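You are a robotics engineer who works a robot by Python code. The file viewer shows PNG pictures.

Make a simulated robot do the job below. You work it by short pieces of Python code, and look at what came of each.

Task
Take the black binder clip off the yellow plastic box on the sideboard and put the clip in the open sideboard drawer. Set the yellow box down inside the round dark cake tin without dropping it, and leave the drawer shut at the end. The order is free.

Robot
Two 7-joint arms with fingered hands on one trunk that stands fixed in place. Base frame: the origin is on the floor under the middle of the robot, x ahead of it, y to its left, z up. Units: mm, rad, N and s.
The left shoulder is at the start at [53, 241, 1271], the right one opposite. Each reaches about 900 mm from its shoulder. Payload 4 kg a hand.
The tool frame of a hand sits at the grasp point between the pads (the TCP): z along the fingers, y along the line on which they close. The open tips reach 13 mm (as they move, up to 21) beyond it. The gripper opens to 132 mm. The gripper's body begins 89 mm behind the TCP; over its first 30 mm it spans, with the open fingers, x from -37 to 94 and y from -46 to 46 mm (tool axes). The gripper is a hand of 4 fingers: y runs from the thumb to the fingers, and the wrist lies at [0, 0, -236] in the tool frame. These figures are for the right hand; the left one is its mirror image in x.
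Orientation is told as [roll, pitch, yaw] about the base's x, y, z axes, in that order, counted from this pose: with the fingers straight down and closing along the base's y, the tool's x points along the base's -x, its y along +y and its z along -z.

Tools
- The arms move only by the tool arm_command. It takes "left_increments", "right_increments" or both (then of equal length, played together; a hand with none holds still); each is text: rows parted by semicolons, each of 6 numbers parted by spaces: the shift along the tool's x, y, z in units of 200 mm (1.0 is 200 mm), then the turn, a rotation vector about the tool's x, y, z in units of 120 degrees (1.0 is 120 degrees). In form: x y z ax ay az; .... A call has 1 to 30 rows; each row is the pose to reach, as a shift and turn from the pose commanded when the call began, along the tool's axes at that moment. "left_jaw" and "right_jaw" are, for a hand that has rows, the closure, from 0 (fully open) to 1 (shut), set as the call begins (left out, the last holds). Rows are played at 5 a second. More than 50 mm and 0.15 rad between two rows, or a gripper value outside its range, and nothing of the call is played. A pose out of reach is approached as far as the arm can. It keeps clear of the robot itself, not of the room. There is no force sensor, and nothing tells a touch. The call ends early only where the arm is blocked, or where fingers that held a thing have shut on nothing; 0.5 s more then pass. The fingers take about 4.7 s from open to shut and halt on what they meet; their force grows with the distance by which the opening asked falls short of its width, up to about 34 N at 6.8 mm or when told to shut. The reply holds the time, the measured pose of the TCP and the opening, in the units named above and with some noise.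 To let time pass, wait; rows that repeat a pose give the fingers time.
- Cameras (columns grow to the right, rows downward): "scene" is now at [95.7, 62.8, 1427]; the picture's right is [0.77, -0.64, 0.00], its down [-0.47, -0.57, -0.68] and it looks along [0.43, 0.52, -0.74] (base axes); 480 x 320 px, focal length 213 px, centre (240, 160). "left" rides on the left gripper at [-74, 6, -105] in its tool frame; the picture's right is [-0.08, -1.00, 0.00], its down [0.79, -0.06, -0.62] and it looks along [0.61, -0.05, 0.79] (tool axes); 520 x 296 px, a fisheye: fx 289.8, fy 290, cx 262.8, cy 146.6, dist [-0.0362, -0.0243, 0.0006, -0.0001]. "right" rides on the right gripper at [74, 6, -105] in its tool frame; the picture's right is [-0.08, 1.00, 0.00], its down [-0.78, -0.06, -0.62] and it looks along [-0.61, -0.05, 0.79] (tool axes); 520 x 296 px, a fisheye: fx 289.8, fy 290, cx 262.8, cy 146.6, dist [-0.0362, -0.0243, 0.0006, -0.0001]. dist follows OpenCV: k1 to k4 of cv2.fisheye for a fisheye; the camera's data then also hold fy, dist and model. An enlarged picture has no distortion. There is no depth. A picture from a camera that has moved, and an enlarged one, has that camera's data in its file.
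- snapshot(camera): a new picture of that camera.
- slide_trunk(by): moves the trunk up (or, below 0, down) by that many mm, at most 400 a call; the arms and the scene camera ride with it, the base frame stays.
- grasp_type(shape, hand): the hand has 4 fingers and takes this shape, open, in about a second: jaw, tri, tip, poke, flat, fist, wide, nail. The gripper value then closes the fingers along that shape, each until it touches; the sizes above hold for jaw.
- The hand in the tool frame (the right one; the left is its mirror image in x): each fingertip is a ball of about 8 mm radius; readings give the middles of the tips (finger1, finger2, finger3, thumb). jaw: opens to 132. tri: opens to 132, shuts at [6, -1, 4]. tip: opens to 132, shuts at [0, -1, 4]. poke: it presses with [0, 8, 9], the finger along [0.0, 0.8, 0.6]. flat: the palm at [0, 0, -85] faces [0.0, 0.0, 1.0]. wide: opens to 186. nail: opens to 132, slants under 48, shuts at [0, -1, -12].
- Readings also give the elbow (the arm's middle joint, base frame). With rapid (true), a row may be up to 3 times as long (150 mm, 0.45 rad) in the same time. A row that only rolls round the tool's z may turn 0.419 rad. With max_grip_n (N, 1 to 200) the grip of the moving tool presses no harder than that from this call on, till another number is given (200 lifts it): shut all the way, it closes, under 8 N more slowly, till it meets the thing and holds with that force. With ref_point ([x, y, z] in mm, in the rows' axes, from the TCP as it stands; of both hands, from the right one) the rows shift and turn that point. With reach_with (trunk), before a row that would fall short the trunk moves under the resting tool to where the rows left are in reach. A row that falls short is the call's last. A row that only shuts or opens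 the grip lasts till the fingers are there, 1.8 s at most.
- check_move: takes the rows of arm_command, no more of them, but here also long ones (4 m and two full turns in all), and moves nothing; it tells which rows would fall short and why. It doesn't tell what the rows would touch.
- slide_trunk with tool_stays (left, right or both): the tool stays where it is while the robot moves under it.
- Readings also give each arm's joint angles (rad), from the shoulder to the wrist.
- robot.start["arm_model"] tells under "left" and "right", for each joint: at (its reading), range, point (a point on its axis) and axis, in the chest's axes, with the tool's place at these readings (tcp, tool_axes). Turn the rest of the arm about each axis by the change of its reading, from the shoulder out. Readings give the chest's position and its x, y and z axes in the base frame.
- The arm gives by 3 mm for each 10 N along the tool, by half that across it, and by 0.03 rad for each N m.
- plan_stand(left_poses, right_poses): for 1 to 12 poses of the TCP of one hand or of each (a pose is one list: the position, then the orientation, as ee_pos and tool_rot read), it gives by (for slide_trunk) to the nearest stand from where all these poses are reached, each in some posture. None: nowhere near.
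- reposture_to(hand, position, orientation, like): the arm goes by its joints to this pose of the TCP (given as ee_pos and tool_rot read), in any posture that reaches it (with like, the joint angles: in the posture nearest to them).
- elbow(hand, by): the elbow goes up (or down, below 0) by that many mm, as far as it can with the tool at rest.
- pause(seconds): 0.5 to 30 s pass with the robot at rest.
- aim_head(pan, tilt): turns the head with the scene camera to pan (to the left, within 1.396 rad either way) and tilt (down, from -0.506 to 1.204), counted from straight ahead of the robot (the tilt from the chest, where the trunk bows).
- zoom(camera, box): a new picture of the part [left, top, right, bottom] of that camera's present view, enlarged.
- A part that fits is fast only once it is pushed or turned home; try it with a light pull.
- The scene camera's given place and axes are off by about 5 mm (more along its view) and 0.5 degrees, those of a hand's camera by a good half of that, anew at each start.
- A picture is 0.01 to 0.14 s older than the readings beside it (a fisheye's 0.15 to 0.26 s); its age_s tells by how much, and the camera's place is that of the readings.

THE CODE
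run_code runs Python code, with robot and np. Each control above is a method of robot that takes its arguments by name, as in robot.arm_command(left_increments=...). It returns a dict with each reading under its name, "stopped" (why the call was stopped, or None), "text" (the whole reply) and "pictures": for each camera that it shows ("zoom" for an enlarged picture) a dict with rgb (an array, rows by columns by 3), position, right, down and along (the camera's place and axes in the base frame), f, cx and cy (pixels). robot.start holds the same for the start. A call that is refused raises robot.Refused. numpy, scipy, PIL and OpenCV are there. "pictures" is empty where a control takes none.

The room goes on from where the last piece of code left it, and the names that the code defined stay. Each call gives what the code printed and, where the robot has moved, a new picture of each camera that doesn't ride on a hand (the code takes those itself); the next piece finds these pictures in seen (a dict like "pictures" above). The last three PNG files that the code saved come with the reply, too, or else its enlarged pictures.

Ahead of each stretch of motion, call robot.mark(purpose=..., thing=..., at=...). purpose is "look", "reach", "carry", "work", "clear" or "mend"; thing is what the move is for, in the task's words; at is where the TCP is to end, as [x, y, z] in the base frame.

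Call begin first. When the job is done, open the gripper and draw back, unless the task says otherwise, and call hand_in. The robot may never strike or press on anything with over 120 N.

Request:
begin()

```text
The code runs in /workdir/runs/start0.
time: 0.0
left_ee_pos: [418.4, 481.1, 1330.9]
left_tool_rot: [0.0, 0.0, 0.0]
left_finger_gap: 131.8
left_shape: jaw
left_fingertips: [[-22.8, 73.9, 4.9], [-0.8, 73.7, 4.6], [23.0, 73.8, 5.6], [0.5, -76.0, 3.6]]
left_joint angles: [2.663, -0.12, -1.009, 1.482, 0.473, -1.489, 0.595]
left_elbow: [228.5, 223.7, 1568.1]
right_ee_pos: [458.4, 51.6, 1331.1]
right_tool_rot: [-0.002, 0.0, 0.001]
right_finger_gap: 132.2
right_shape: jaw
right_fingertips: [[22.6, 73.7, 4.8], [0.1, 73.6, 5.3], [-22.8, 74.2, 5.5], [-0.9, -75.5, 4.0]]
right_joint angles: [2.609, -0.101, 0.904, 1.187, -0.36, -1.531, -0.702]
right_elbow: [244.0, -184.0, 1549.4]
trunk travel left (down, up): [-282.0, 69.0]
chest position: [33.3, 0.1, 1270.9]
chest axes: [[1.0, -0.0002, -0.0098], [0.0002, 1.0, 0.0], [0.0098, 0.0, 1.0]]
head pan, tilt: [0.878, 0.829]
at 0 s; pictures: scene
```

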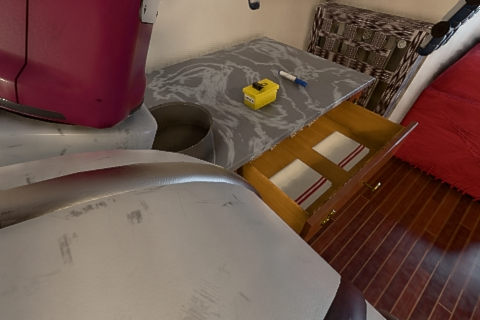

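```python
import json, cv2
from PIL import Image
print(robot.start.keys())
print(robot.start['arm_model'])
p=robot.start['pictures']['scene']
print({k:v for k,v in p.items() if k!='rgb'})
def save(p,name,s=1):
    im=Image.fromarray(np.asarray(p['rgb']).astype(np.uint8))
    if s!=1: im=im.resize((int(im.width*s),int(im.height*s)),Image.LANCZOS)
    im.save(name)
S0=robot.snapshot(camera='scene')['pictures']['scene']
L0=robot.snapshot(camera='left')['pictures']['left']
R0=robot.snapshot(camera='right')['pictures']['right']
save(S0,'s0.png',3);save(L0,'l0.png',2);save(R0,'r0.png',2)
print({k:v for k,v in L0.items() if k!='rgb'})
```

```text
dict_keys(['stopped', 'text', 'time', 'left_ee_pos', 'left_tool_rot', 'left_finger_gap', 'left_shape', 'left_fingertips', 'left_joint angles', 'left_elbow', 'right_ee_pos', 'right_tool_rot', 'right_finger_gap', 'right_shape', 'right_fingertips', 'right_joint angles', 'right_elbow', 'trunk travel left (down, up)', 'chest position', 'chest axes', 'head pan, tilt', 'pictures', 'arm_model'])
{'left': {'at': [2.6632, -0.1206, -1.0081, 1.48161, 0.47211, -1.48842, 0.59446], 'range': [[-1.15192, 2.96706], [-0.40143, 2.56563], [-2.56563, 2.56563], [0.03491, 2.51327], [-2.86234, 2.86234], [-2.00713, 2.00713], [-3.00197, 3.00197]], 'point': [[20.0, 170.2, 0.0], [20.0, 241.2, 0.0], [67.1, 228.8, 90.7], [192.7, 225.4, 297.7], [261.8, 303.2, 317.1], [382.2, 481.0, 300.8], [382.8, 481.1, 245.8]], 'axis': [[0.0, -1.0, 0.0], [-0.8877, 0.0, 0.4604], [-0.4571, 0.1204, -0.8813], [-0.7213, 0.5295, 0.4464], [-0.5591, -0.8256, 0.076], [0.8283, -0.5602, 0.0079], [-0.0101, -0.0008, 0.9999]], 'slides': [False, False, False, False, False, False, False], 'tcp': [384.6, 481.2, 64.4], 'tool_axes': [[-0.9999, 0.0002, -0.0101], [0.0002, 1.0, 0.0008], [0.0101, 0.0008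, -0.9999]]}, 'right': {'at': [2.60892, -0.10123, 0.90408, 1.18665, -0.36024, -1.531, -0.70232], 'range': [[-1.15192, 2.96706], [-0.40143, 2.56563], [-2.56563, 2.56563], [0.03491, 2.51327], [-2.86234, 2.86234], [-2.00713, 2.00713], [-3.00197, 3.00197]], 'point': [[20.0, -170.2, 0.0], [20.0, -241.2, 0.0], [72.0, -230.8, 88.2], [208.4, -182.8, 282.5], [282.5, -111.5, 307.6], [421.7, 52.8, 300.4], [422.2, 52.8, 245.4]], 'axis': [[0.0, -1.0, 0.0], [0.8614, 0.0, -0.5079], [0.5053, 0.101, 0.857], [-0.7087, 0.6153, 0.3453], [0.6459, 0.7627, -0.0334], [0.7633, -0.6461, 0.0074], [0.0098, 0.0001, -1.0]], 'slides': [False, False, False, False, False, False, False], 'tcp': [424.0, 52.8, 64.1], 'tool_axes': [[-1.0, 0.0001, -0.0098], [0.0001, 1.0, 0.0001], [0.0098, 0.0001, -1.0]]}}
{'position': array([  95.7,   62.8, 1427. ]), 'right': array([ 0.7698, -0.6383,  0.    ]), 'down': array([-0.4708, -0.5677, -0.6753]), 'along': array([ 0.4311,  0.5198, -0.7375]), 'f': 213.4, 'cx': 240.0, 'cy': 160.0, 'age_s': 0.09}
{'position': array([ 491.5,  487. , 1436.7]), 'right': array([ 0.0765, -0.997 , -0.0014]), 'down': array([-0.7846, -0.061 ,  0.617 ]), 'along': array([-0.6153, -0.0461, -0.7869]), 'f': 289.8, 'cx': 262.8, 'cy': 146.6, 'fy': 290.0, 'dist': array([-0.0362, -0.0243,  0.0006, -0.0001]), 'model': 'fisheye', 'age_s': 0.249}
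at 0 s; pictures: s0.png, l0.png, r0.png
```

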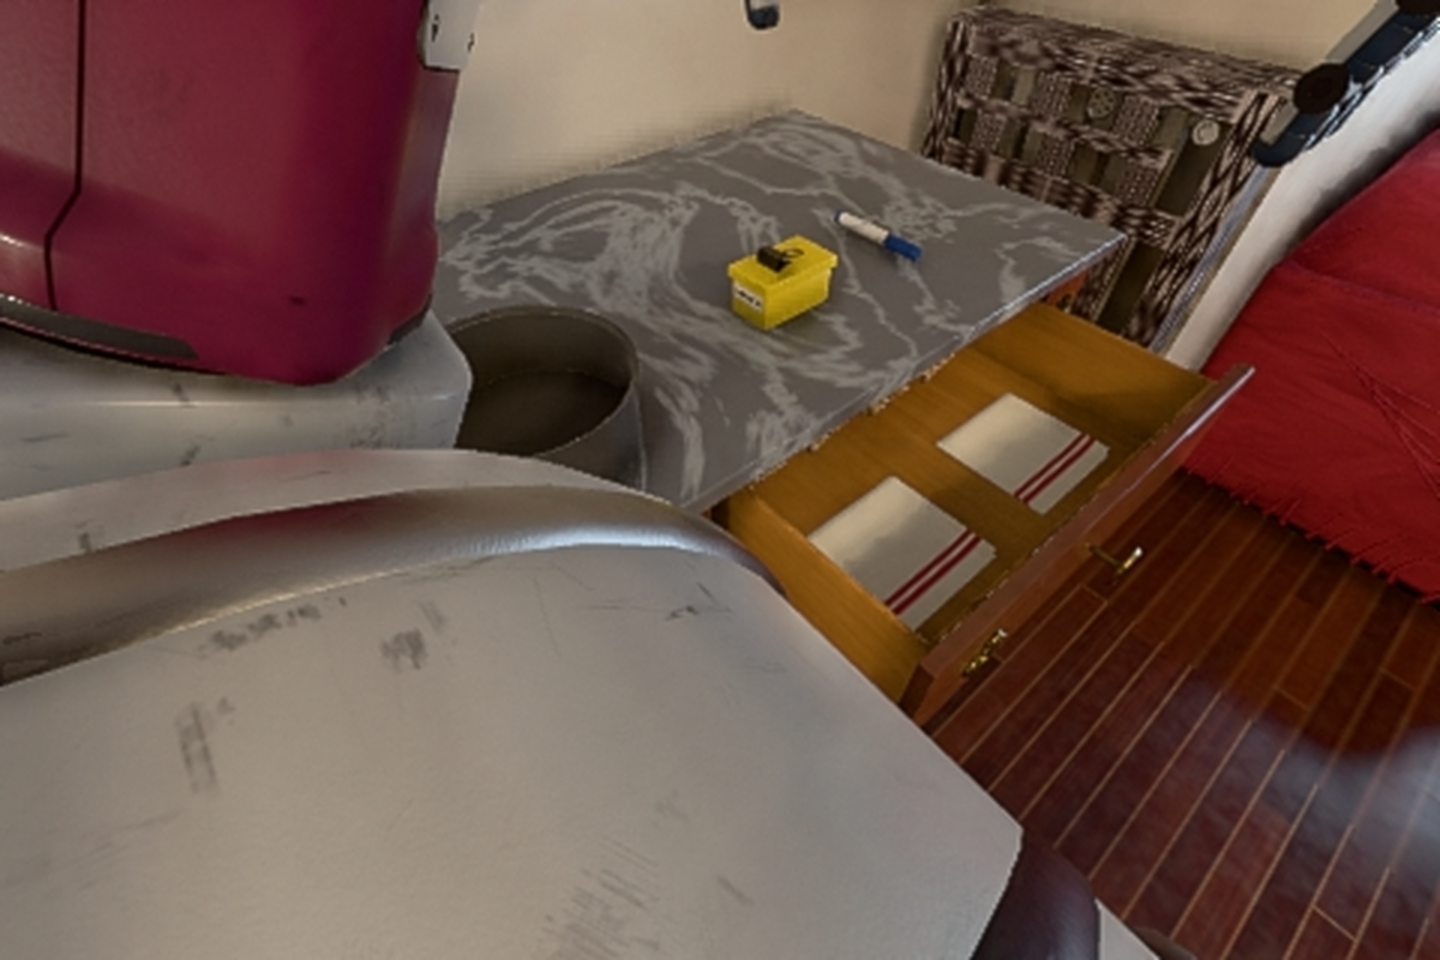

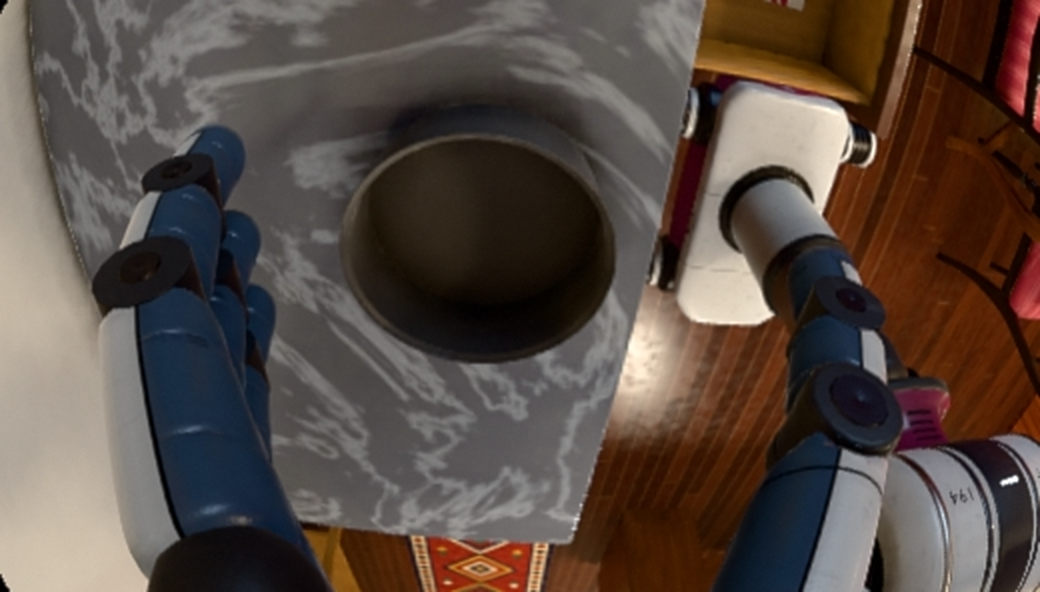

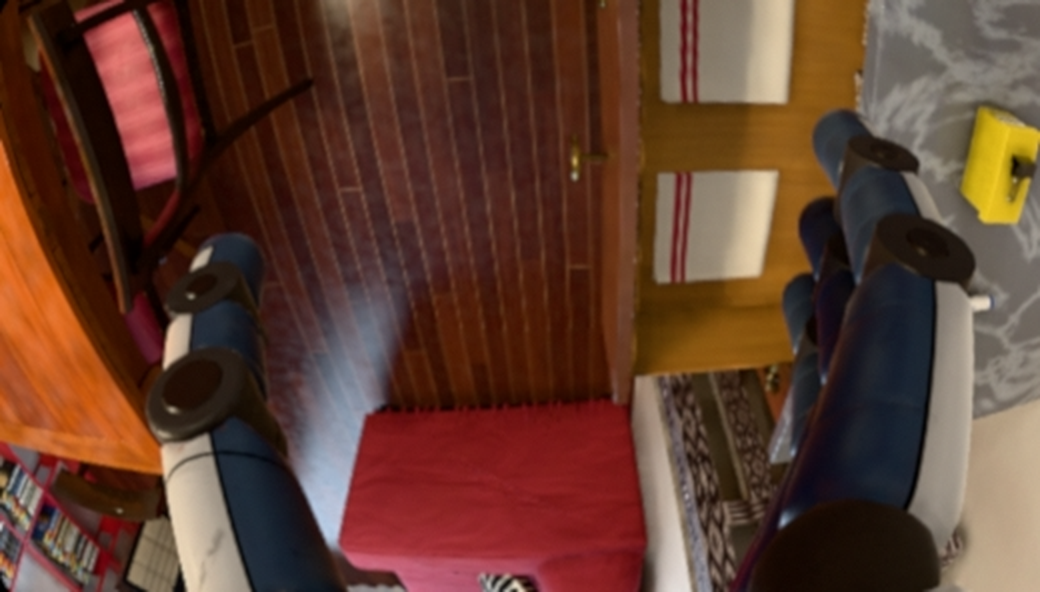

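```python
def Z(cam,box):
    return robot.zoom(camera=cam,box=box)['pictures']['zoom']
Zs1=Z('scene',[225,67,297,115]); save(Zs1,'a.png',2)
print({k:v for k,v in Zs1.items() if k!='rgb'},Zs1['rgb'].shape)
Zr1=Z('right',[440,45,520,125]); save(Zr1,'b.png',2)
print({k:v for k,v in Zr1.items() if k!='rgb'},Zr1['rgb'].shape)
Zs2=Z('scene',[225,90,435,250]); save(Zs2,'c.png',2)
```

```text
{'position': array([  95.7,   62.8, 1427. ]), 'right': array([ 0.7698, -0.6383,  0.    ]), 'down': array([-0.4708, -0.5677, -0.6753]), 'along': array([ 0.4311,  0.5198, -0.7375]), 'f': 1422.4, 'cx': 100.0, 'cy': 620.0, 'age_s': 0.09} (320, 480, 3)
{'position': array([ 381.6,   59.7, 1435. ]), 'right': array([ 0.0778,  0.997 , -0.001 ]), 'down': array([ 0.7851, -0.0607,  0.6164]), 'along': array([ 0.6144, -0.0487, -0.7874]), 'f': 658.7, 'cx': -474.3, 'cy': 484.9, 'age_s': 0.242} (520, 520, 3)
at 0 s; pictures: a.png, b.png, c.png
```

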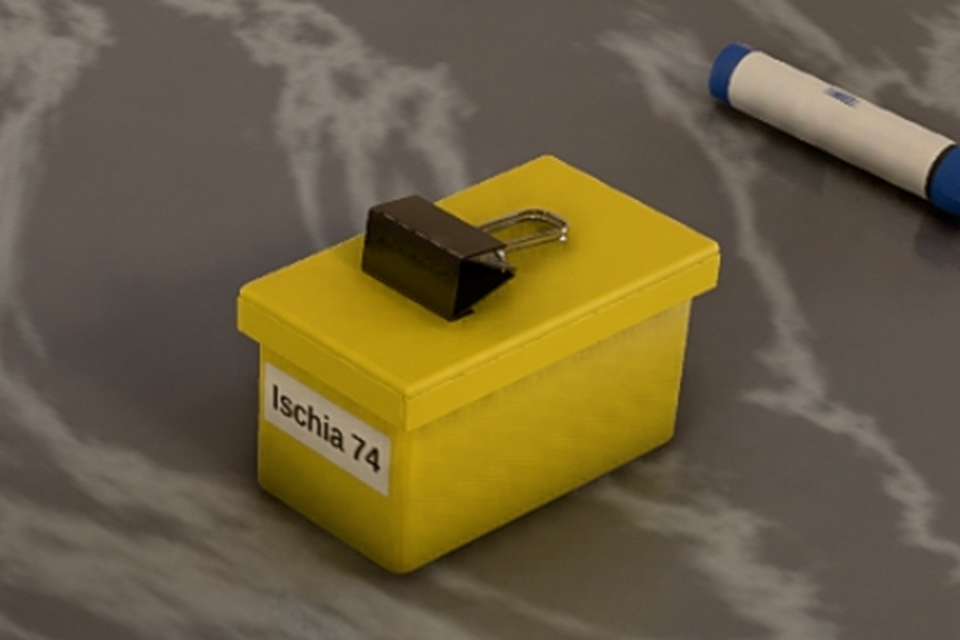

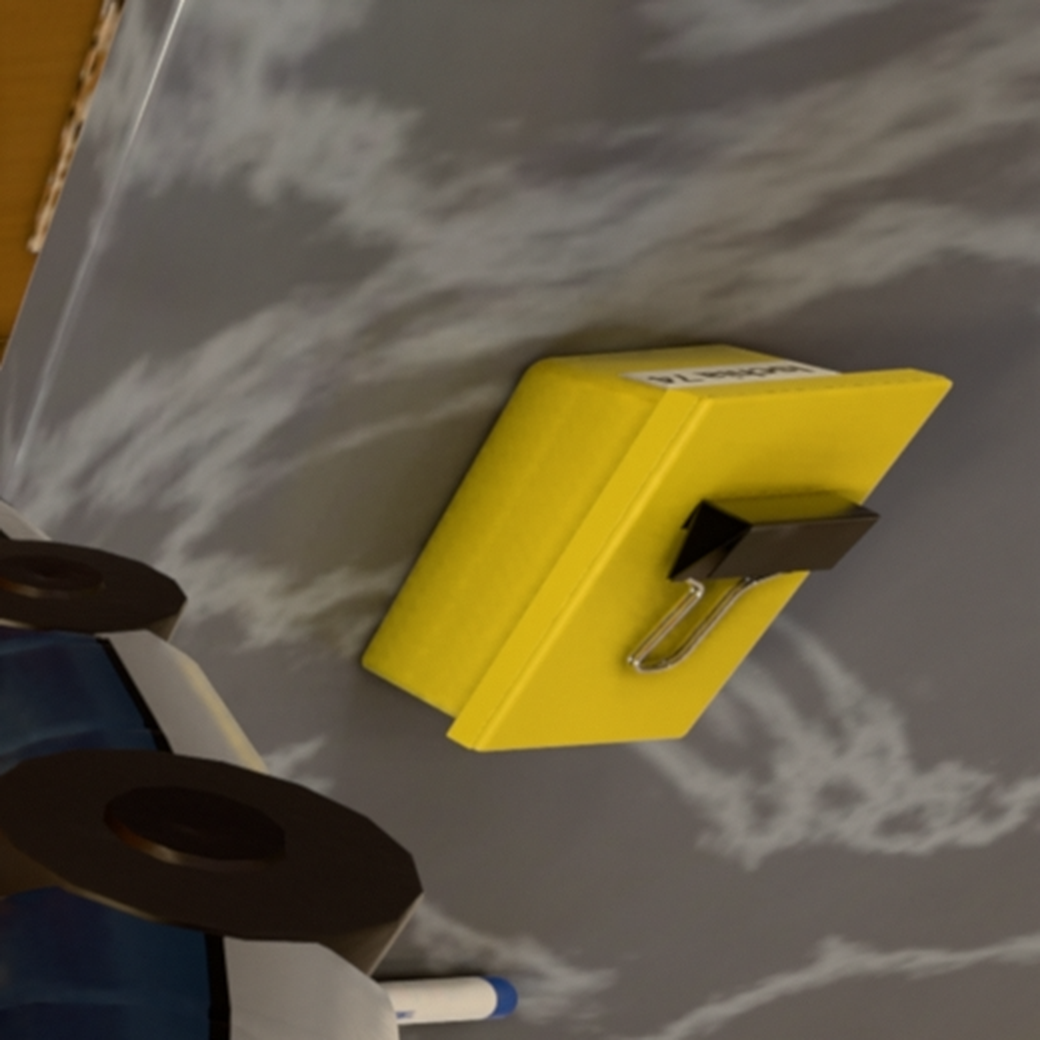

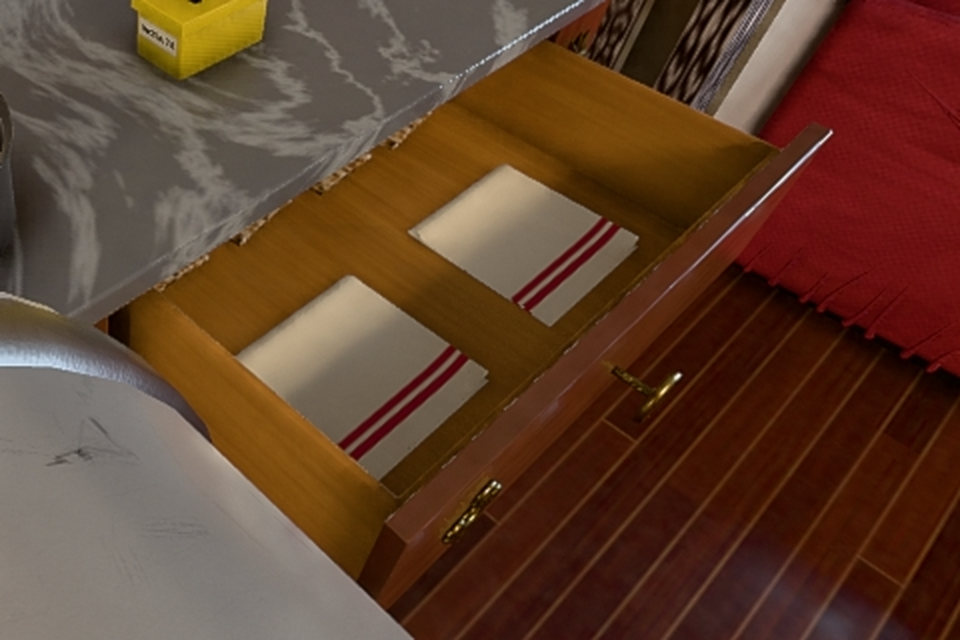

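```python
def ray(p,u,v):
    if p.get('model')=='fisheye':
        K=np.array([[p['f'],0,p['cx']],[0,p['fy'],p['cy']],[0,0,1.]])
        q=cv2.fisheye.undistortPoints(np.array([[[u,v]]],float),K,np.array(p['dist'],float))[0,0]
        x,y=q
    else:
        x=(u-p['cx'])/p['f'];y=(v-p['cy'])/p.get('fy',p['f'])
    d=x*np.array(p['right'])+y*np.array(p['down'])+np.array(p['along'])
    return np.array(p['position'],float),d/np.linalg.norm(d)
def tri(*rs):
    A=np.zeros((3,3));b=np.zeros(3)
    for o,d in rs:
        M=np.eye(3)-np.outer(d,d);A+=M;b+=M@o
    X=np.linalg.solve(A,b)
    return X,[float(np.linalg.norm(np.cross(X-o,d))) for o,d in rs]
def onz(p,u,v,z):
    o,d=ray(p,u,v);return o+d*(z-o[2])/d[2]
def proj(p,X):
    X=np.atleast_2d(np.array(X,float))-p['position']
    c=np.stack([X@p['right'],X@p['down'],X@p['along']],1)
    if p.get('model')=='fisheye':
        K=np.array([[p['f'],0,p['cx']],[0,p['fy'],p['cy']],[0,0,1.]])
        return cv2.fisheye.projectPoints(c[None],np.zeros(3),np.zeros(3),K,np.array(p['dist'],float))[0][0]
    return np.stack([p['cx']+p['f']*c[:,0]/c[:,2],p['cy']+p.get('fy',p['f'])*c[:,1]/c[:,2]],1)
np.set_printoptions(precision=1,suppress=True)
pairs={'A':((408,394),(703,396)),'B':((240,292),(951,381)),'C':((547,155),(686,737)),'D':((719,246),(476,750)),
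'Abot':((402,574),(535,360)),'Dbot':((674,437),(362,661)),
'clipTopNear':((462,259),(751,526)),'clipTopFar':((369,209),(879,515)),'clipbotNear':((452,320),(702,501)),'clipTop2Near':((505,245),(712,577)),'clipTop2Far':((415,195),(831,569)),'mouthNear':((516,272),(670,578)),'pen end':((722,68),(516,996))}
for k,(a,b) in pairs.items():
    print(k,*tri(ray(Zs1,a[0]/2,a[1]/2),ray(Zr1,b[0]/2,b[1]/2)))
Zr2=Z('right',[270,0,460,200]); save(Zr2,'b.png',2)
Zl1=Z('left',[150,20,360,200]); save(Zl1,'a.png',2)
Zs3=Z('scene',[140,90,245,180]); save(Zs3,'c.png',2)
```

```text
A [ 509.2  484.5 1071.9] [2.0026830921441383, 2.002683092144058]
B [ 510.5  546.8 1070.8] [1.5226163778374604, 1.522616377837232]
C [ 612.7  545.  1073.6] [1.5293837910850625, 1.5293837910846932]
D [ 612.6  484.2 1073.4] [1.8027271433008782, 1.8027271433008165]
Abot [ 512.4  486.5 1021. ] [1.313073180910257, 1.3130731809101317]
Dbot [ 606.8  485.3 1022.3] [1.4226444141576184, 1.422644414157536]
clipTopNear [ 538.5  499.3 1089.2] [1.8875510941532332, 1.8875510941532985]
clipTopFar [ 538.3  531.6 1088.7] [1.9311140732353274, 1.931114073235059]
clipbotNear [ 536.9  499.7 1074.2] [1.6708833932843705, 1.6708833932841378]
clipTop2Near [ 552.9  499.9 1087.9] [1.566232153962833, 1.5662321539630042]
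clipTop2Far [ 553.5  531.8 1087.2] [1.842544160937296, 1.8425441609375321]
mouthNear [ 556.1  498.4 1080.3] [1.7848698664360496, 1.784869866436006]
pen end [ 753.1  608.7 1032.7] [0.2969775671264251, 0.2969775671260536]
at 0 s; pictures: b.png, a.png, c.png
```

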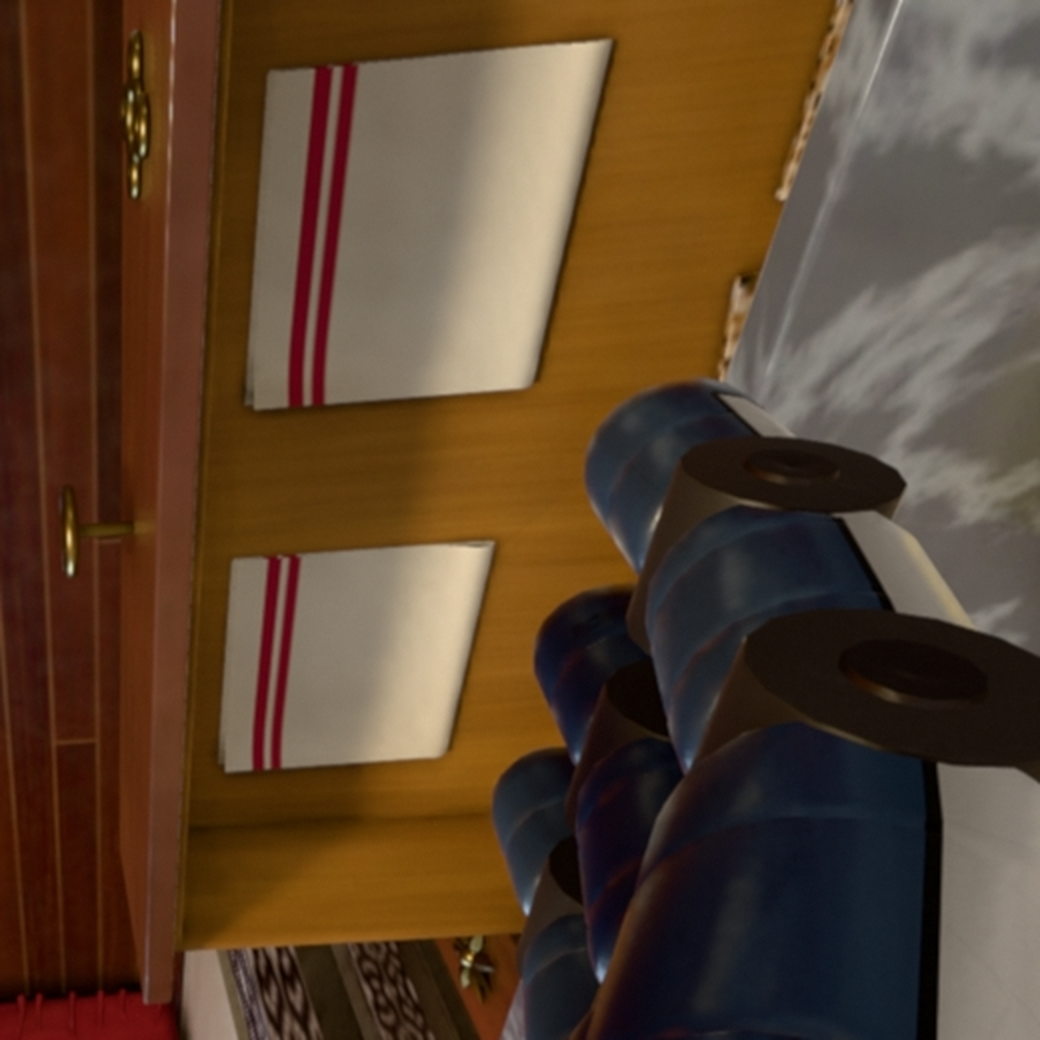

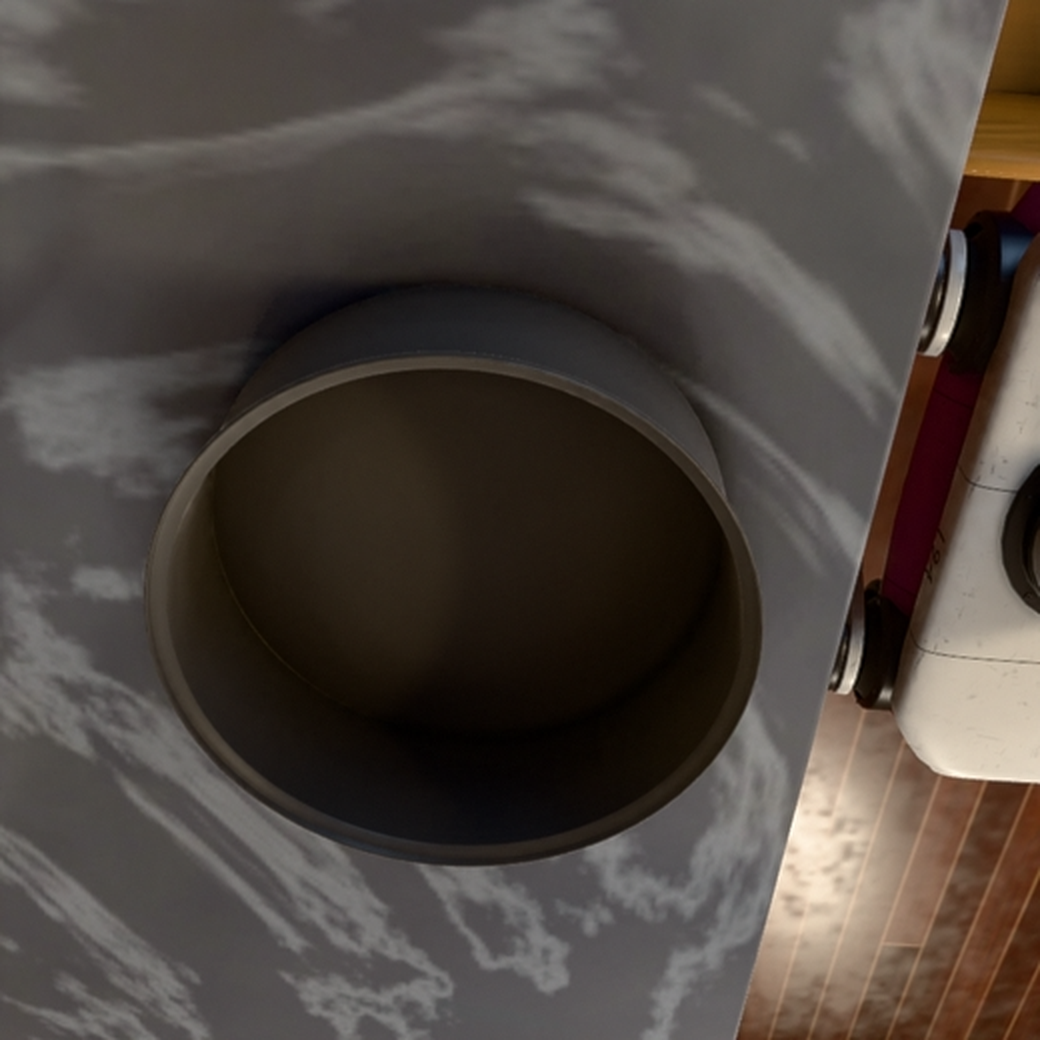

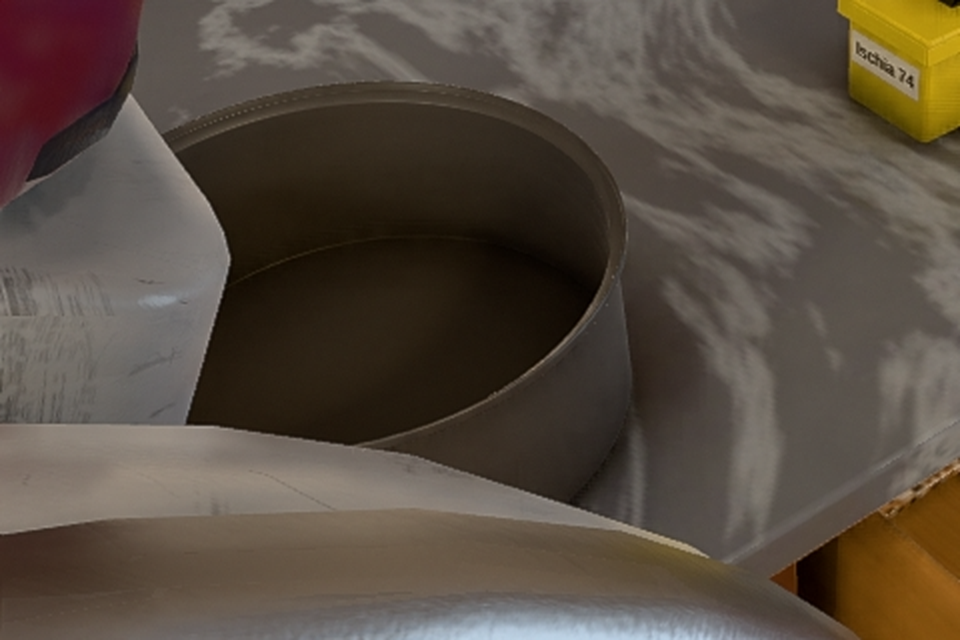

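```python
from scipy.optimize import least_squares
pl=[(145,597),(168,510),(222,432),(300,378),(440,353),(560,373),(660,428),(730,508),(762,625),(735,718),(660,805),(580,848),(480,866),(380,853),(280,812),(200,742),(160,675)]
ps=[(165,133),(260,95),(380,81),(480,92),(560,124),(610,175),(627,230),(612,290),(560,358),(500,399),(440,427)]
def res(q):
    r=[]
    for P,pts in((Zl1,pl),(Zs3,ps)):
        for u,v in pts:
            X=onz(P,u/2,v/2,q[2]); r.append(np.hypot(X[0]-q[0],X[1]-q[1])-q[3])
    return r
s=least_squares(res,[200,500,1090,110]);print(s.x,np.array(res(s.x)))
for u,v in [(440,284),(560,305),(660,365),(330,316),(270,362)]:
    X=onz(Zl1,u/2,v/2,1021);print(X,np.hypot(*(X[:2]-s.x[:2])))
for u,v in [(215,530),(240,610),(300,680),(380,725)]:
    X=onz(Zl1,u/2,v/2,1023);print('in',X,np.hypot(*(X[:2]-s.x[:2])))
for u,v in [(240,280),(320,248),(420,236),(480,240)]:
    X=onz(Zs3,u/2,v/2,1023);print('in',X,np.hypot(*(X[:2]-s.x[:2])))
pairs={'t1 far back':((350,275),(535,384)),'t1 far front':((487,378),(252,409)),'t2 near back':((409,232),(494,541)),'t2 near front':((550,325),(231,559)),'t2 far back':((505,164),(447,755)),'t2 far front':((637,240),(224,772)),
'front top far outer':((832,132),(144,1003)),'front top far inner':((815,123),(170,1003)),'knob2 far':((681,374),(71,577)),'knob2 near':((640,417),(68,487)),'knob2 root':((610,368),(134,529)),'knob1 far':((498,483),(135,197)),'knob1 near':((445,541),(136,33)),'side far top front':((779,150),(185,950))}
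for k,(a,b) in pairs.items():
    print(k,*tri(ray(Zs2,a[0]/2,a[1]/2),ray(Zr2,b[0]/2,b[1]/2)))
print('edge')
for u,v in [(1007,0),(920,340),(830,690),(735,1040)]: print(onz(Zl1,u/2,v/2,1021))
for u,v in [(100,322),(300,190),(545,38)]: print(onz(Zs2,u/2,v/2,1021))
```

```text
[ 242.3  506.  1087.7  103.9] [-1.  -1.9 -0.5  1.2  1.1  1.6  1.5  1.3  1.  -0.9 -1.  -0.1  0.  -1.5
 -1.5 -1.8 -1.3  4.1  4.8  1.2 -1.1 -2.3 -3.4 -2.6 -1.7  0.7  1.5  2.5]
[ 343.4  517.3 1021. ] 101.7371133790306
[ 339.4  476.9 1021. ] 101.38786984829572
[ 321.1  440.8 1021. ] 102.27728864265642
[ 329.7  554.2 1021. ] 99.78112692448205
[ 311.8  575.5 1021. ] 98.26636717898639
in [ 244.4  600.2 1023. ] 94.25523088520255
in [ 208.8  593.8 1023. ] 93.9866870598185
in [ 175.9  572.  1023. ] 93.61873255202656
in [ 154.6  539.5 1023. ] 93.86945579654882
in [ 225.3  595.4 1023. ] 90.94579350185914
in [ 260.9  593.5 1023. ] 89.41569399452365
in [ 297.7  573.6 1023. ] 87.39191880811828
in [ 316.1  554.8 1023. ] 88.43882503415806
t1 far back [579.8 328.8 873.7] [1.0781642643780418, 1.0781642643779594]
t1 far front [584.9 188.4 864.2] [1.2152478388023764, 1.215247838802461]
t2 near back [668.4 330.2 869.2] [0.14777444614178856, 0.1477744461419856]
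t2 near front [667.6 183.6 870.2] [0.3815734410696639, 0.38157344106958907]
t2 far back [808.4 325.2 881.2] [1.0652357787702191, 1.0652357787700577]
t2 far front [818.4 188.4 872.3] [0.07275977363201579, 0.07275977363210422]
front top far outer [892.9 122.2 998.8] [0.27382508509648834, 0.27382508509645975]
front top far inner [ 891.4  136.6 1000.9] [1.2138148687252923, 1.2138148687253514]
knob2 far [643.8  87.7 924.5] [1.5622612175568706, 1.5622612175568678]
knob2 near [602.   88.5 907.7] [1.3231993841323382, 1.3231993841323024]
knob2 root [628.6 123.9 905.3] [0.11872263807997659, 0.1187226380799985]
knob1 far [472.1 121.1 914.8] [0.0632585589071975, 0.06325855890715304]
knob1 near [414.9 120.5 907.9] [1.0187394863169086, 1.0187394863168537]
side far top front [864.8 145.3 982.9] [3.0897797206833078, 3.089779720683399]
edge
[ 439.4  353.7 1021. ]
[ 336.8  353.2 1021. ]
[ 186.2  352.8 1021. ]
[ -47.6  354.7 1021. ]
[ 301.1  329.8 1021. ]
[ 487.6  334.  1021. ]
[ 800.6  332.7 1021. ]
at 0 s; pictures: none, as the robot has not moved
```

```python
Zc=Z('scene',[245,77,275,97]); 
def saveg(p,name,s=2,g=0.6):
    a=(np.asarray(p['rgb'])/255.)**g*255
    save({'rgb':a},name,s)
saveg(Zc,'a.png')
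Zc2=Z('right',[495,68,520,103]); saveg(Zc2,'b.png')
Zk=Z('scene',[295,165,400,245]); saveg(Zk,'c.png')
```

```text
at 0 s; pictures: a.png, b.png, c.png
```

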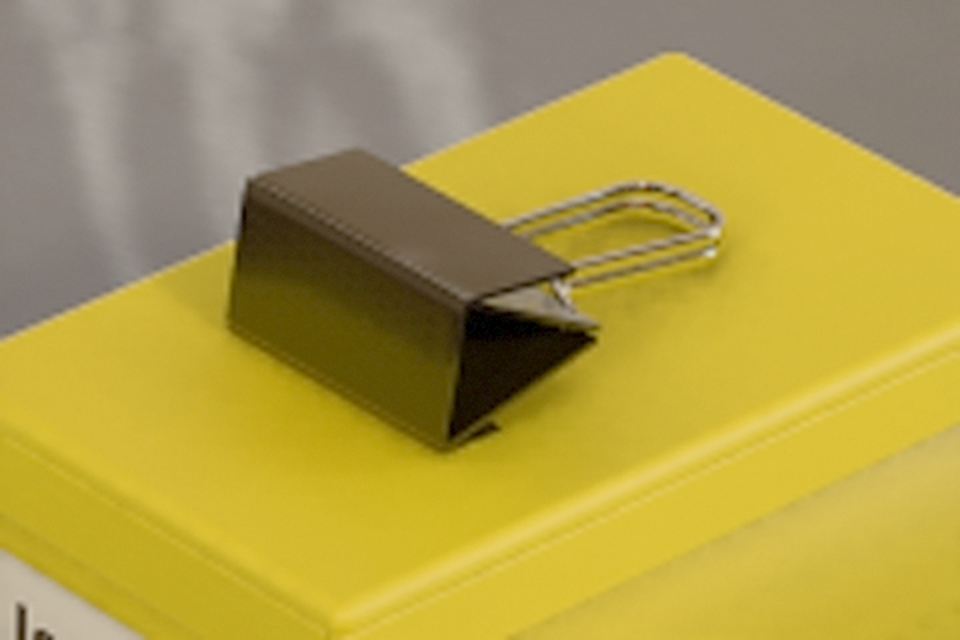

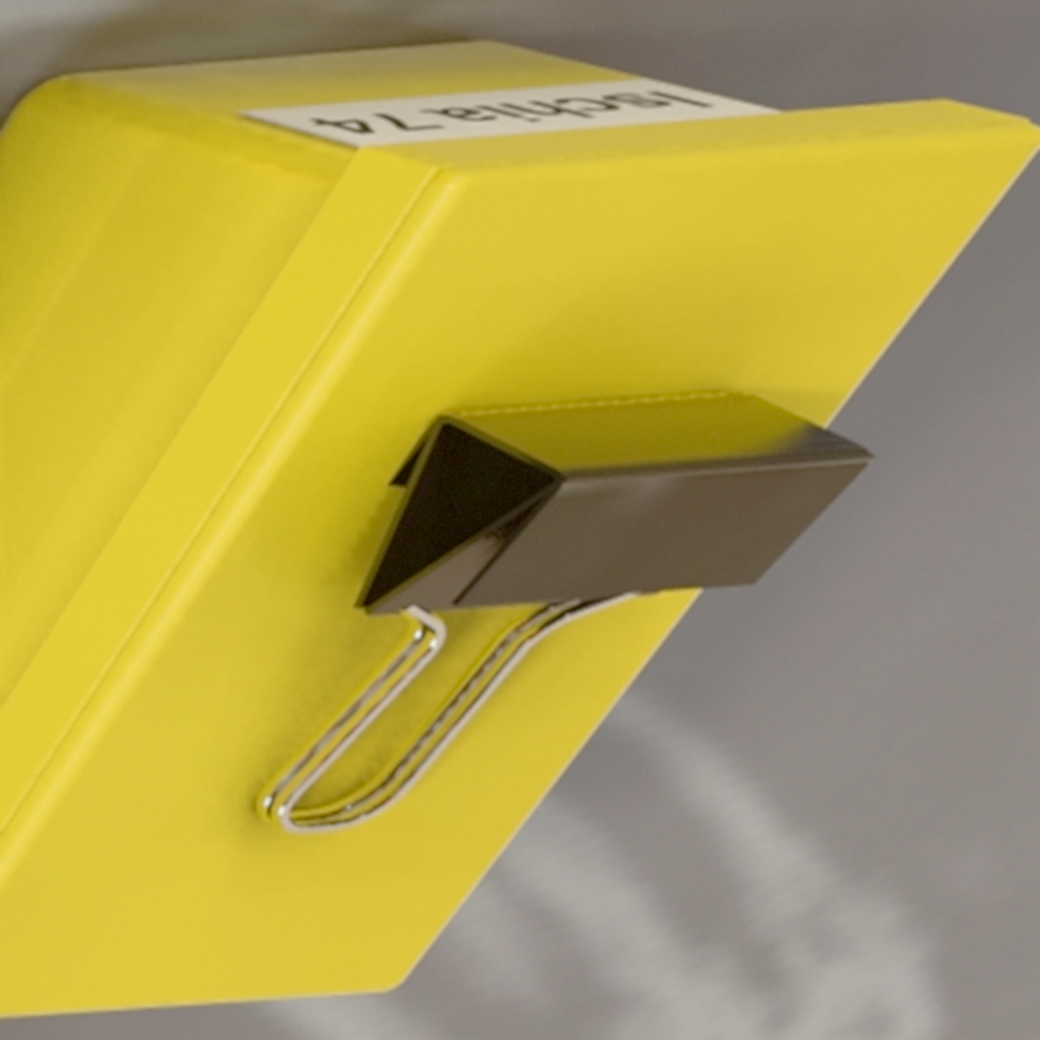

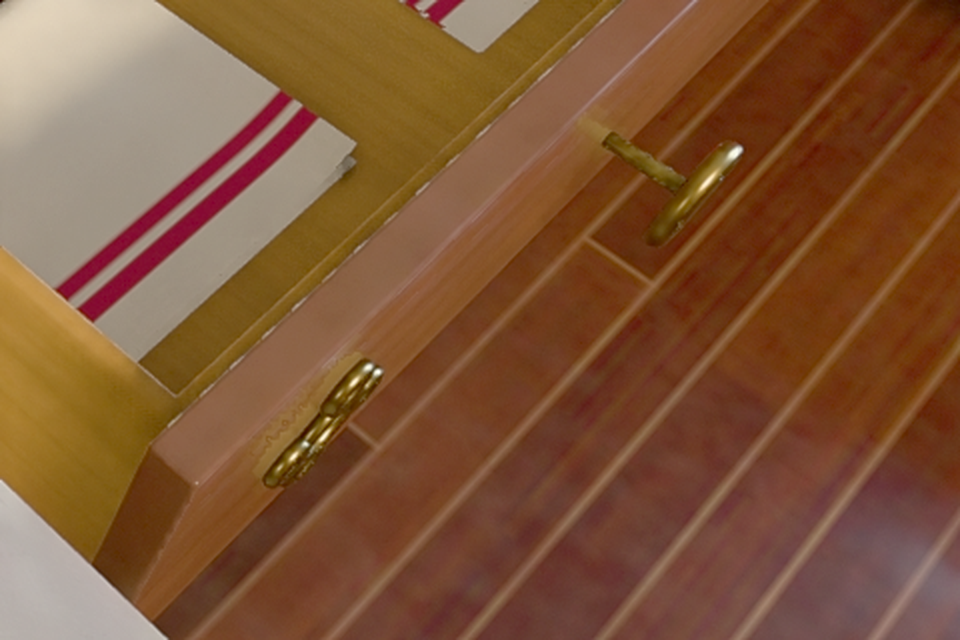

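```python
from scipy.spatial.transform import Rotation as Ro, Slerp
from scipy.interpolate import PchipInterpolator
RB=np.diag([-1.,1,-1])
def Rm(rpy): return Ro.from_euler('xyz',rpy).as_matrix()@RB
def rpy(R): return Ro.from_matrix(R@RB).as_euler('xyz')
cmd={h:(np.array(robot.start[h+'_ee_pos'],float),Rm([0,0,0])) for h in('left','right')}
def rows_of(h,poses,base=None):
    p0,R0_=base or cmd[h]
    out=[]
    for p,R in poses:
        d=R0_.T@(np.array(p)-p0)/200
        w=Ro.from_matrix(R0_.T@R).as_rotvec()/np.radians(120)
        out.append(' '.join('%.5f'%v for v in list(d)+list(w)))
    return '; '.join(out)
def chk(h,poses):
    r=robot.check_move(**{h+'_increments':rows_of(h,poses)});print(r['text']);return r
chk('left',[([546,515,1180],Rm([0,0,0])),([546,515,1090],Rm([0,0,0])),([546,515,1150],Rm([0,0,0])),([625,240,1100],Rm([0,0,0])),([625,240,885],Rm([0,0,0])),([625,240,1100],Rm([0,0,0])),([560,515,1150],Rm([0,0,0])),([560,515,1050],Rm([0,0,0])),([560,515,1160],Rm([0,0,0])),([242,506,1160],Rm([0,0,0.4])),([242,506,1052],Rm([0,0,0.4]))])
for yaw in(-1.57,-0.8,0,0.8,1.57):
    print(yaw,robot.plan_stand(left_poses=[[625,240,885,0,0,yaw]])['text'])
AM=robot.start['arm_model']
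def fk(h,q,st):
    m=AM[h];T=np.eye(4);pts=[]
    for i in range(7):
        a=np.array(m['axis'][i]);a=a/np.linalg.norm(a);P=np.array(m['point'][i])
        pts.append((T@np.r_[P,1])[:3])
        R=Ro.from_rotvec(a*(q[i]-m['at'][i])).as_matrix()
        Ti=np.eye(4);Ti[:3,:3]=R;Ti[:3,3]=P-R@P
        T=T@Ti
    C=np.array(st['chest axes']).T;c=np.array(st['chest position'])
    p=(T@np.r_[m['tcp'],1])[:3];R=T[:3,:3]@np.array(m['tool_axes']).T
    return C@p+c,C@R,np.array([C@x+c for x in pts])
print(fk('left',robot.start['left_joint angles'],robot.start))
```

```text
every row is in reach
left fingertips at the last pose, as now bent (base frame): [[234.0, 584.0, 1048.0], [213.0, 575.0, 1047.0], [191.0, 566.0, 1047.0], [271.0, 436.0, 1048.0]]
-1.57 by: -200.0
-0.8 by: -200.0
0 by: -200.0
0.8 by: -200.0
1.57 by: -200.0
(array([ 418.4,  481.4, 1331.4]), array([[-1., -0.,  0.],
       [-0.,  1., -0.],
       [-0., -0., -1.]]), array([[  53.3,  170.3, 1270.7],
       [  53.3,  241.3, 1270.7],
       [ 101.4,  228.9, 1360.9],
       [ 229. ,  225.7, 1566.7],
       [ 298.2,  303.6, 1585.4],
       [ 418.3,  481.5, 1567.8],
       [ 418.3,  481.5, 1512.8]]))
at 0 s; pictures: scene
```

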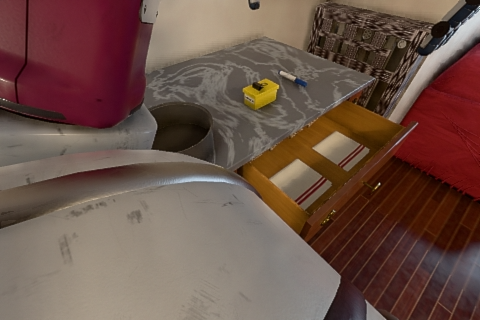

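```python
for P in ([546,515,1090,0,0,0],[560,515,1050,0,0,0],[242,506,1052,0,0,0],[242,506,1052,0,0,0.6],[625,240,885,0,0,0],[625,240,950,0,0,0],[625,240,1050,0,0,0],[500,240,890,0,0,0],[625,240,885,0,-0.3,0]):
    print(P,robot.plan_stand(left_poses=[P])['text'])
print(robot.plan_stand(left_poses=[[546,515,1090,0,0,0],[560,515,1050,0,0,0],[242,506,1052,0,0,0],[625,240,885,0,0,0]])['text'])
def ik(h,p,R,q0,st,w=0.02):
    rg=np.array(AM[h]['range'])
    q0=np.clip(q0,rg[:,0]+1e-3,rg[:,1]-1e-3)
    def f(q):
        a,B,_=fk(h,q,st)
        return np.r_[(a-p)/100,Ro.from_matrix(B@R.T).as_rotvec()*3,w*(q-q0)]
    s=least_squares(f,q0,bounds=(rg[:,0],rg[:,1]))
    return s.x,np.linalg.norm(s.fun[:6])
def follow(h,poses,q,st,base=None,n=6):
    p0,R0_=base or cmd[h]
    for p,R in poses:
        sl=Slerp([0,1],Ro.from_matrix([R0_,R]))
        for t in np.linspace(0,1,n+1)[1:]:
            q,e=ik(h,p0+(np.array(p)-p0)*t,sl(t).as_matrix(),q,st)
        p0,R0_=np.array(p,float),R
        print(p,np.round(rpy(R),2).tolist(),np.round(q,2).tolist(),round(e,3),'elbow',fk(h,q,st)[2][3])
    return q
for yaw in(-1.57,0,1.57):
    ps=[([546,515,1180],Rm([0,0,0])),([546,515,1090],Rm([0,0,0])),([546,515,1150],Rm([0,0,0])),([625,240,1100],Rm([0,0,yaw])),([625,240,885],Rm([0,0,yaw])),([625,240,1100],Rm([0,0,yaw])),([560,515,1150],Rm([0,0,0])),([560,515,1050],Rm([0,0,0])),([560,515,1160],Rm([0,0,0])),([242,506,1160],Rm([0,0,0.0])),([242,506,1052],Rm([0,0,0.0]))]
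    follow('left',ps,np.array(robot.start['left_joint angles']),robot.start)
    chk('left',ps)
```

```text
[546, 515, 1090, 0, 0, 0] by: -200.0
[560, 515, 1050, 0, 0, 0] by: -200.0
[242, 506, 1052, 0, 0, 0] by: 0.0
[242, 506, 1052, 0, 0, 0.6] by: 0.0
[625, 240, 885, 0, 0, 0] by: -200.0
[625, 240, 950, 0, 0, 0] by: -200.0
[625, 240, 1050, 0, 0, 0] by: -200.0
[500, 240, 890, 0, 0, 0] by: 0.0
[625, 240, 885, 0, -0.3, 0] by: 0.0
by: -200.0
[546, 515, 1180] [0.0, 0.0, 0.0] [2.27, 0.07, -0.87, 1.18, 0.61, -1.31, 0.71] 0.0 elbow [ 328.3  289.8 1472.6]
[546, 515, 1090] [0.0, 0.0, 0.0] [2.17, 0.09, -0.8, 1.28, 0.67, -1.13, 0.67] 0.0 elbow [ 348.2  293.7 1441.1]
[546, 515, 1150] [0.0, 0.0, 0.0] [2.24, 0.08, -0.85, 1.22, 0.63, -1.25, 0.7] 0.0 elbow [ 334.7  289.9 1463.5]
[625, 240, 1100] [0.0, 0.0, -1.57] [2.25, -0.21, -0.33, 1.22, 0.44, -1.1, -0.25] 0.0 elbow [ 336.7  178.5 1456.4]
[625, 240, 885] [0.0, 0.0, -1.57] [1.84, -0.17, -0.3, 1.13, 0.48, -0.77, -0.27] 0.0 elbow [ 389.   190.2 1329.1]
[625, 240, 1100] [0.0, 0.0, -1.57] [2.25, -0.21, -0.33, 1.22, 0.44, -1.1, -0.25] 0.0 elbow [ 336.7  178.5 1456.4]
[560, 515, 1150] [0.0, 0.0, 0.0] [2.21, 0.1, -0.83, 1.15, 0.62, -1.27, 0.73] 0.0 elbow [ 339.   296.6 1455.2]
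[560, 515, 1050] [0.0, 0.0, 0.0] [2.08, 0.12, -0.76, 1.22, 0.69, -1.08, 0.69] 0.0 elbow [ 360.2  303.1 1414.6]
[560, 515, 1160] [0.0, 0.0, 0.0] [2.23, 0.1, -0.84, 1.14, 0.62, -1.3, 0.74] 0.0 elbow [ 337.   296.6 1458.4]
[242, 506, 1160] [0.0, 0.0, 0.0] [2.79, -0.03, -1.12, 2.22, 0.46, -0.84, 0.16] 0.0 elbow [ 187.4  257.6 1587.7]
[242, 506, 1052] [0.0, 0.0, 0.0] [2.7, 0.22, -0.97, 2.3, 0.57, -0.47, 0.08] 0.0 elbow [ 211.9  342.1 1559.5]
every row is in reach
left fingertips at the last pose, as now bent (base frame): [[264.0, 580.0, 1048.0], [241.0, 580.0, 1048.0], [218.0, 580.0, 1047.0], [241.0, 430.0, 1048.0]]
[546, 515, 1180] [0.0, 0.0, 0.0] [2.27, 0.07, -0.87, 1.18, 0.61, -1.31, 0.71] 0.0 elbow [ 328.3  289.8 1472.6]
[546, 515, 1090] [0.0, 0.0, 0.0] [2.17, 0.09, -0.8, 1.28, 0.67, -1.13, 0.67] 0.0 elbow [ 348.2  293.7 1441.1]
[546, 515, 1150] [0.0, 0.0, 0.0] [2.24, 0.08, -0.85, 1.22, 0.63, -1.25, 0.7] 0.0 elbow [ 334.7  289.9 1463.5]
[625, 240, 1100] [0.0, 0.0, 0.0] [2.15, -0.39, -0.65, 1.22, 0.8, -1.22, 1.13] 0.0 elbow [ 340.2  129.3 1425.3]
[625, 240, 885] [0.0, 0.0, 0.0] [1.76, -0.33, -0.6, 1.13, 0.89, -0.89, 1.11] 0.0 elbow [ 382.9  147.1 1305.9]
[625, 240, 1100] [0.0, 0.0, 0.0] [2.15, -0.39, -0.65, 1.22, 0.8, -1.22, 1.13] 0.0 elbow [ 340.2  129.2 1425.2]
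[560, 515, 1150] [0.0, 0.0, 0.0] [2.21, 0.09, -0.84, 1.15, 0.63, -1.28, 0.73] 0.0 elbow [ 339.9  295.3 1454.2]
[560, 515, 1050] [0.0, 0.0, 0.0] [2.08, 0.12, -0.77, 1.22, 0.7, -1.09, 0.68] 0.0 elbow [ 361.1  301.6 1413.5]
[560, 515, 1160] [0.0, 0.0, 0.0] [2.22, 0.09, -0.85, 1.14, 0.63, -1.3, 0.73] 0.0 elbow [ 337.9  295.4 1457.3]
[242, 506, 1160] [0.0, 0.0, 0.0] [2.78, -0.04, -1.12, 2.22, 0.47, -0.84, 0.15] 0.0 elbow [ 190.3  256.1 1586.5]
[242, 506, 1052] [0.0, 0.0, 0.0] [2.69, 0.22, -0.97, 2.3, 0.59, -0.47, 0.07] 0.0 elbow [ 214.2  340.5 1558.8]
every row is in reach
left fingertips at the last pose, as now bent (base frame): [[264.0, 580.0, 1048.0], [241.0, 580.0, 1048.0], [218.0, 580.0, 1047.0], [241.0, 430.0, 1048.0]]
[546, 515, 1180] [0.0, 0.0, 0.0] [2.27, 0.07, -0.87, 1.18, 0.61, -1.31, 0.71] 0.0 elbow [ 328.3  289.8 1472.6]
[546, 515, 1090] [0.0, 0.0, 0.0] [2.17, 0.09, -0.8, 1.28, 0.67, -1.13, 0.67] 0.0 elbow [ 348.2  293.7 1441.1]
[546, 515, 1150] [0.0, 0.0, 0.0] [2.24, 0.08, -0.85, 1.22, 0.63, -1.25, 0.7] 0.0 elbow [ 334.7  289.9 1463.5]
[625, 240, 1100] [0.0, 0.0, 1.57] [2.14, -0.4, -0.69, 1.22, 0.83, -1.24, 2.68] 0.0 elbow [ 340.6  124.9 1421.2]
[625, 240, 885] [0.0, 0.0, 1.57] [1.75, -0.34, -0.63, 1.13, 0.92, -0.9, 2.67] 0.0 elbow [ 382.1  143.2 1302.8]
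[625, 240, 1100] [0.0, 0.0, 1.57] [2.14, -0.4, -0.69, 1.22, 0.83, -1.24, 2.68] 0.0 elbow [ 340.6  124.9 1421.3]
[560, 515, 1150] [0.0, 0.0, 0.0] [2.32, 0.22, -0.59, 1.15, 0.31, -1.2, 0.9] 0.0 elbow [ 315.5  331.7 1475.2]
[560, 515, 1050] [0.0, 0.0, 0.0] [2.18, 0.25, -0.52, 1.22, 0.35, -0.99, 0.87] 0.0 elbow [ 338.8  341.5 1435.6]
[560, 515, 1160] [0.0, 0.0, 0.0] [2.33, 0.22, -0.59, 1.14, 0.31, -1.22, 0.9] 0.0 elbow [ 313.4  331.2 1478.1]
[242, 506, 1160] [0.0, 0.0, 0.0] [2.97, 0.07, -1.0, 2.22, 0.17, -0.77, 0.45] 0.0 elbow [ 132.   290.  1602.6]
[242, 506, 1052] [0.0, 0.0, 0.0] [2.82, 0.31, -0.92, 2.3, 0.21, -0.41, 0.43] 0.0 elbow [ 173.2  369.1 1567.3]
every row is in reach
left fingertips at the last pose, as now bent (base frame): [[264.0, 580.0, 1048.0], [241.0, 580.0, 1048.0], [218.0, 580.0, 1047.0], [241.0, 430.0, 1048.0]]
at 0 s; pictures: scene
```

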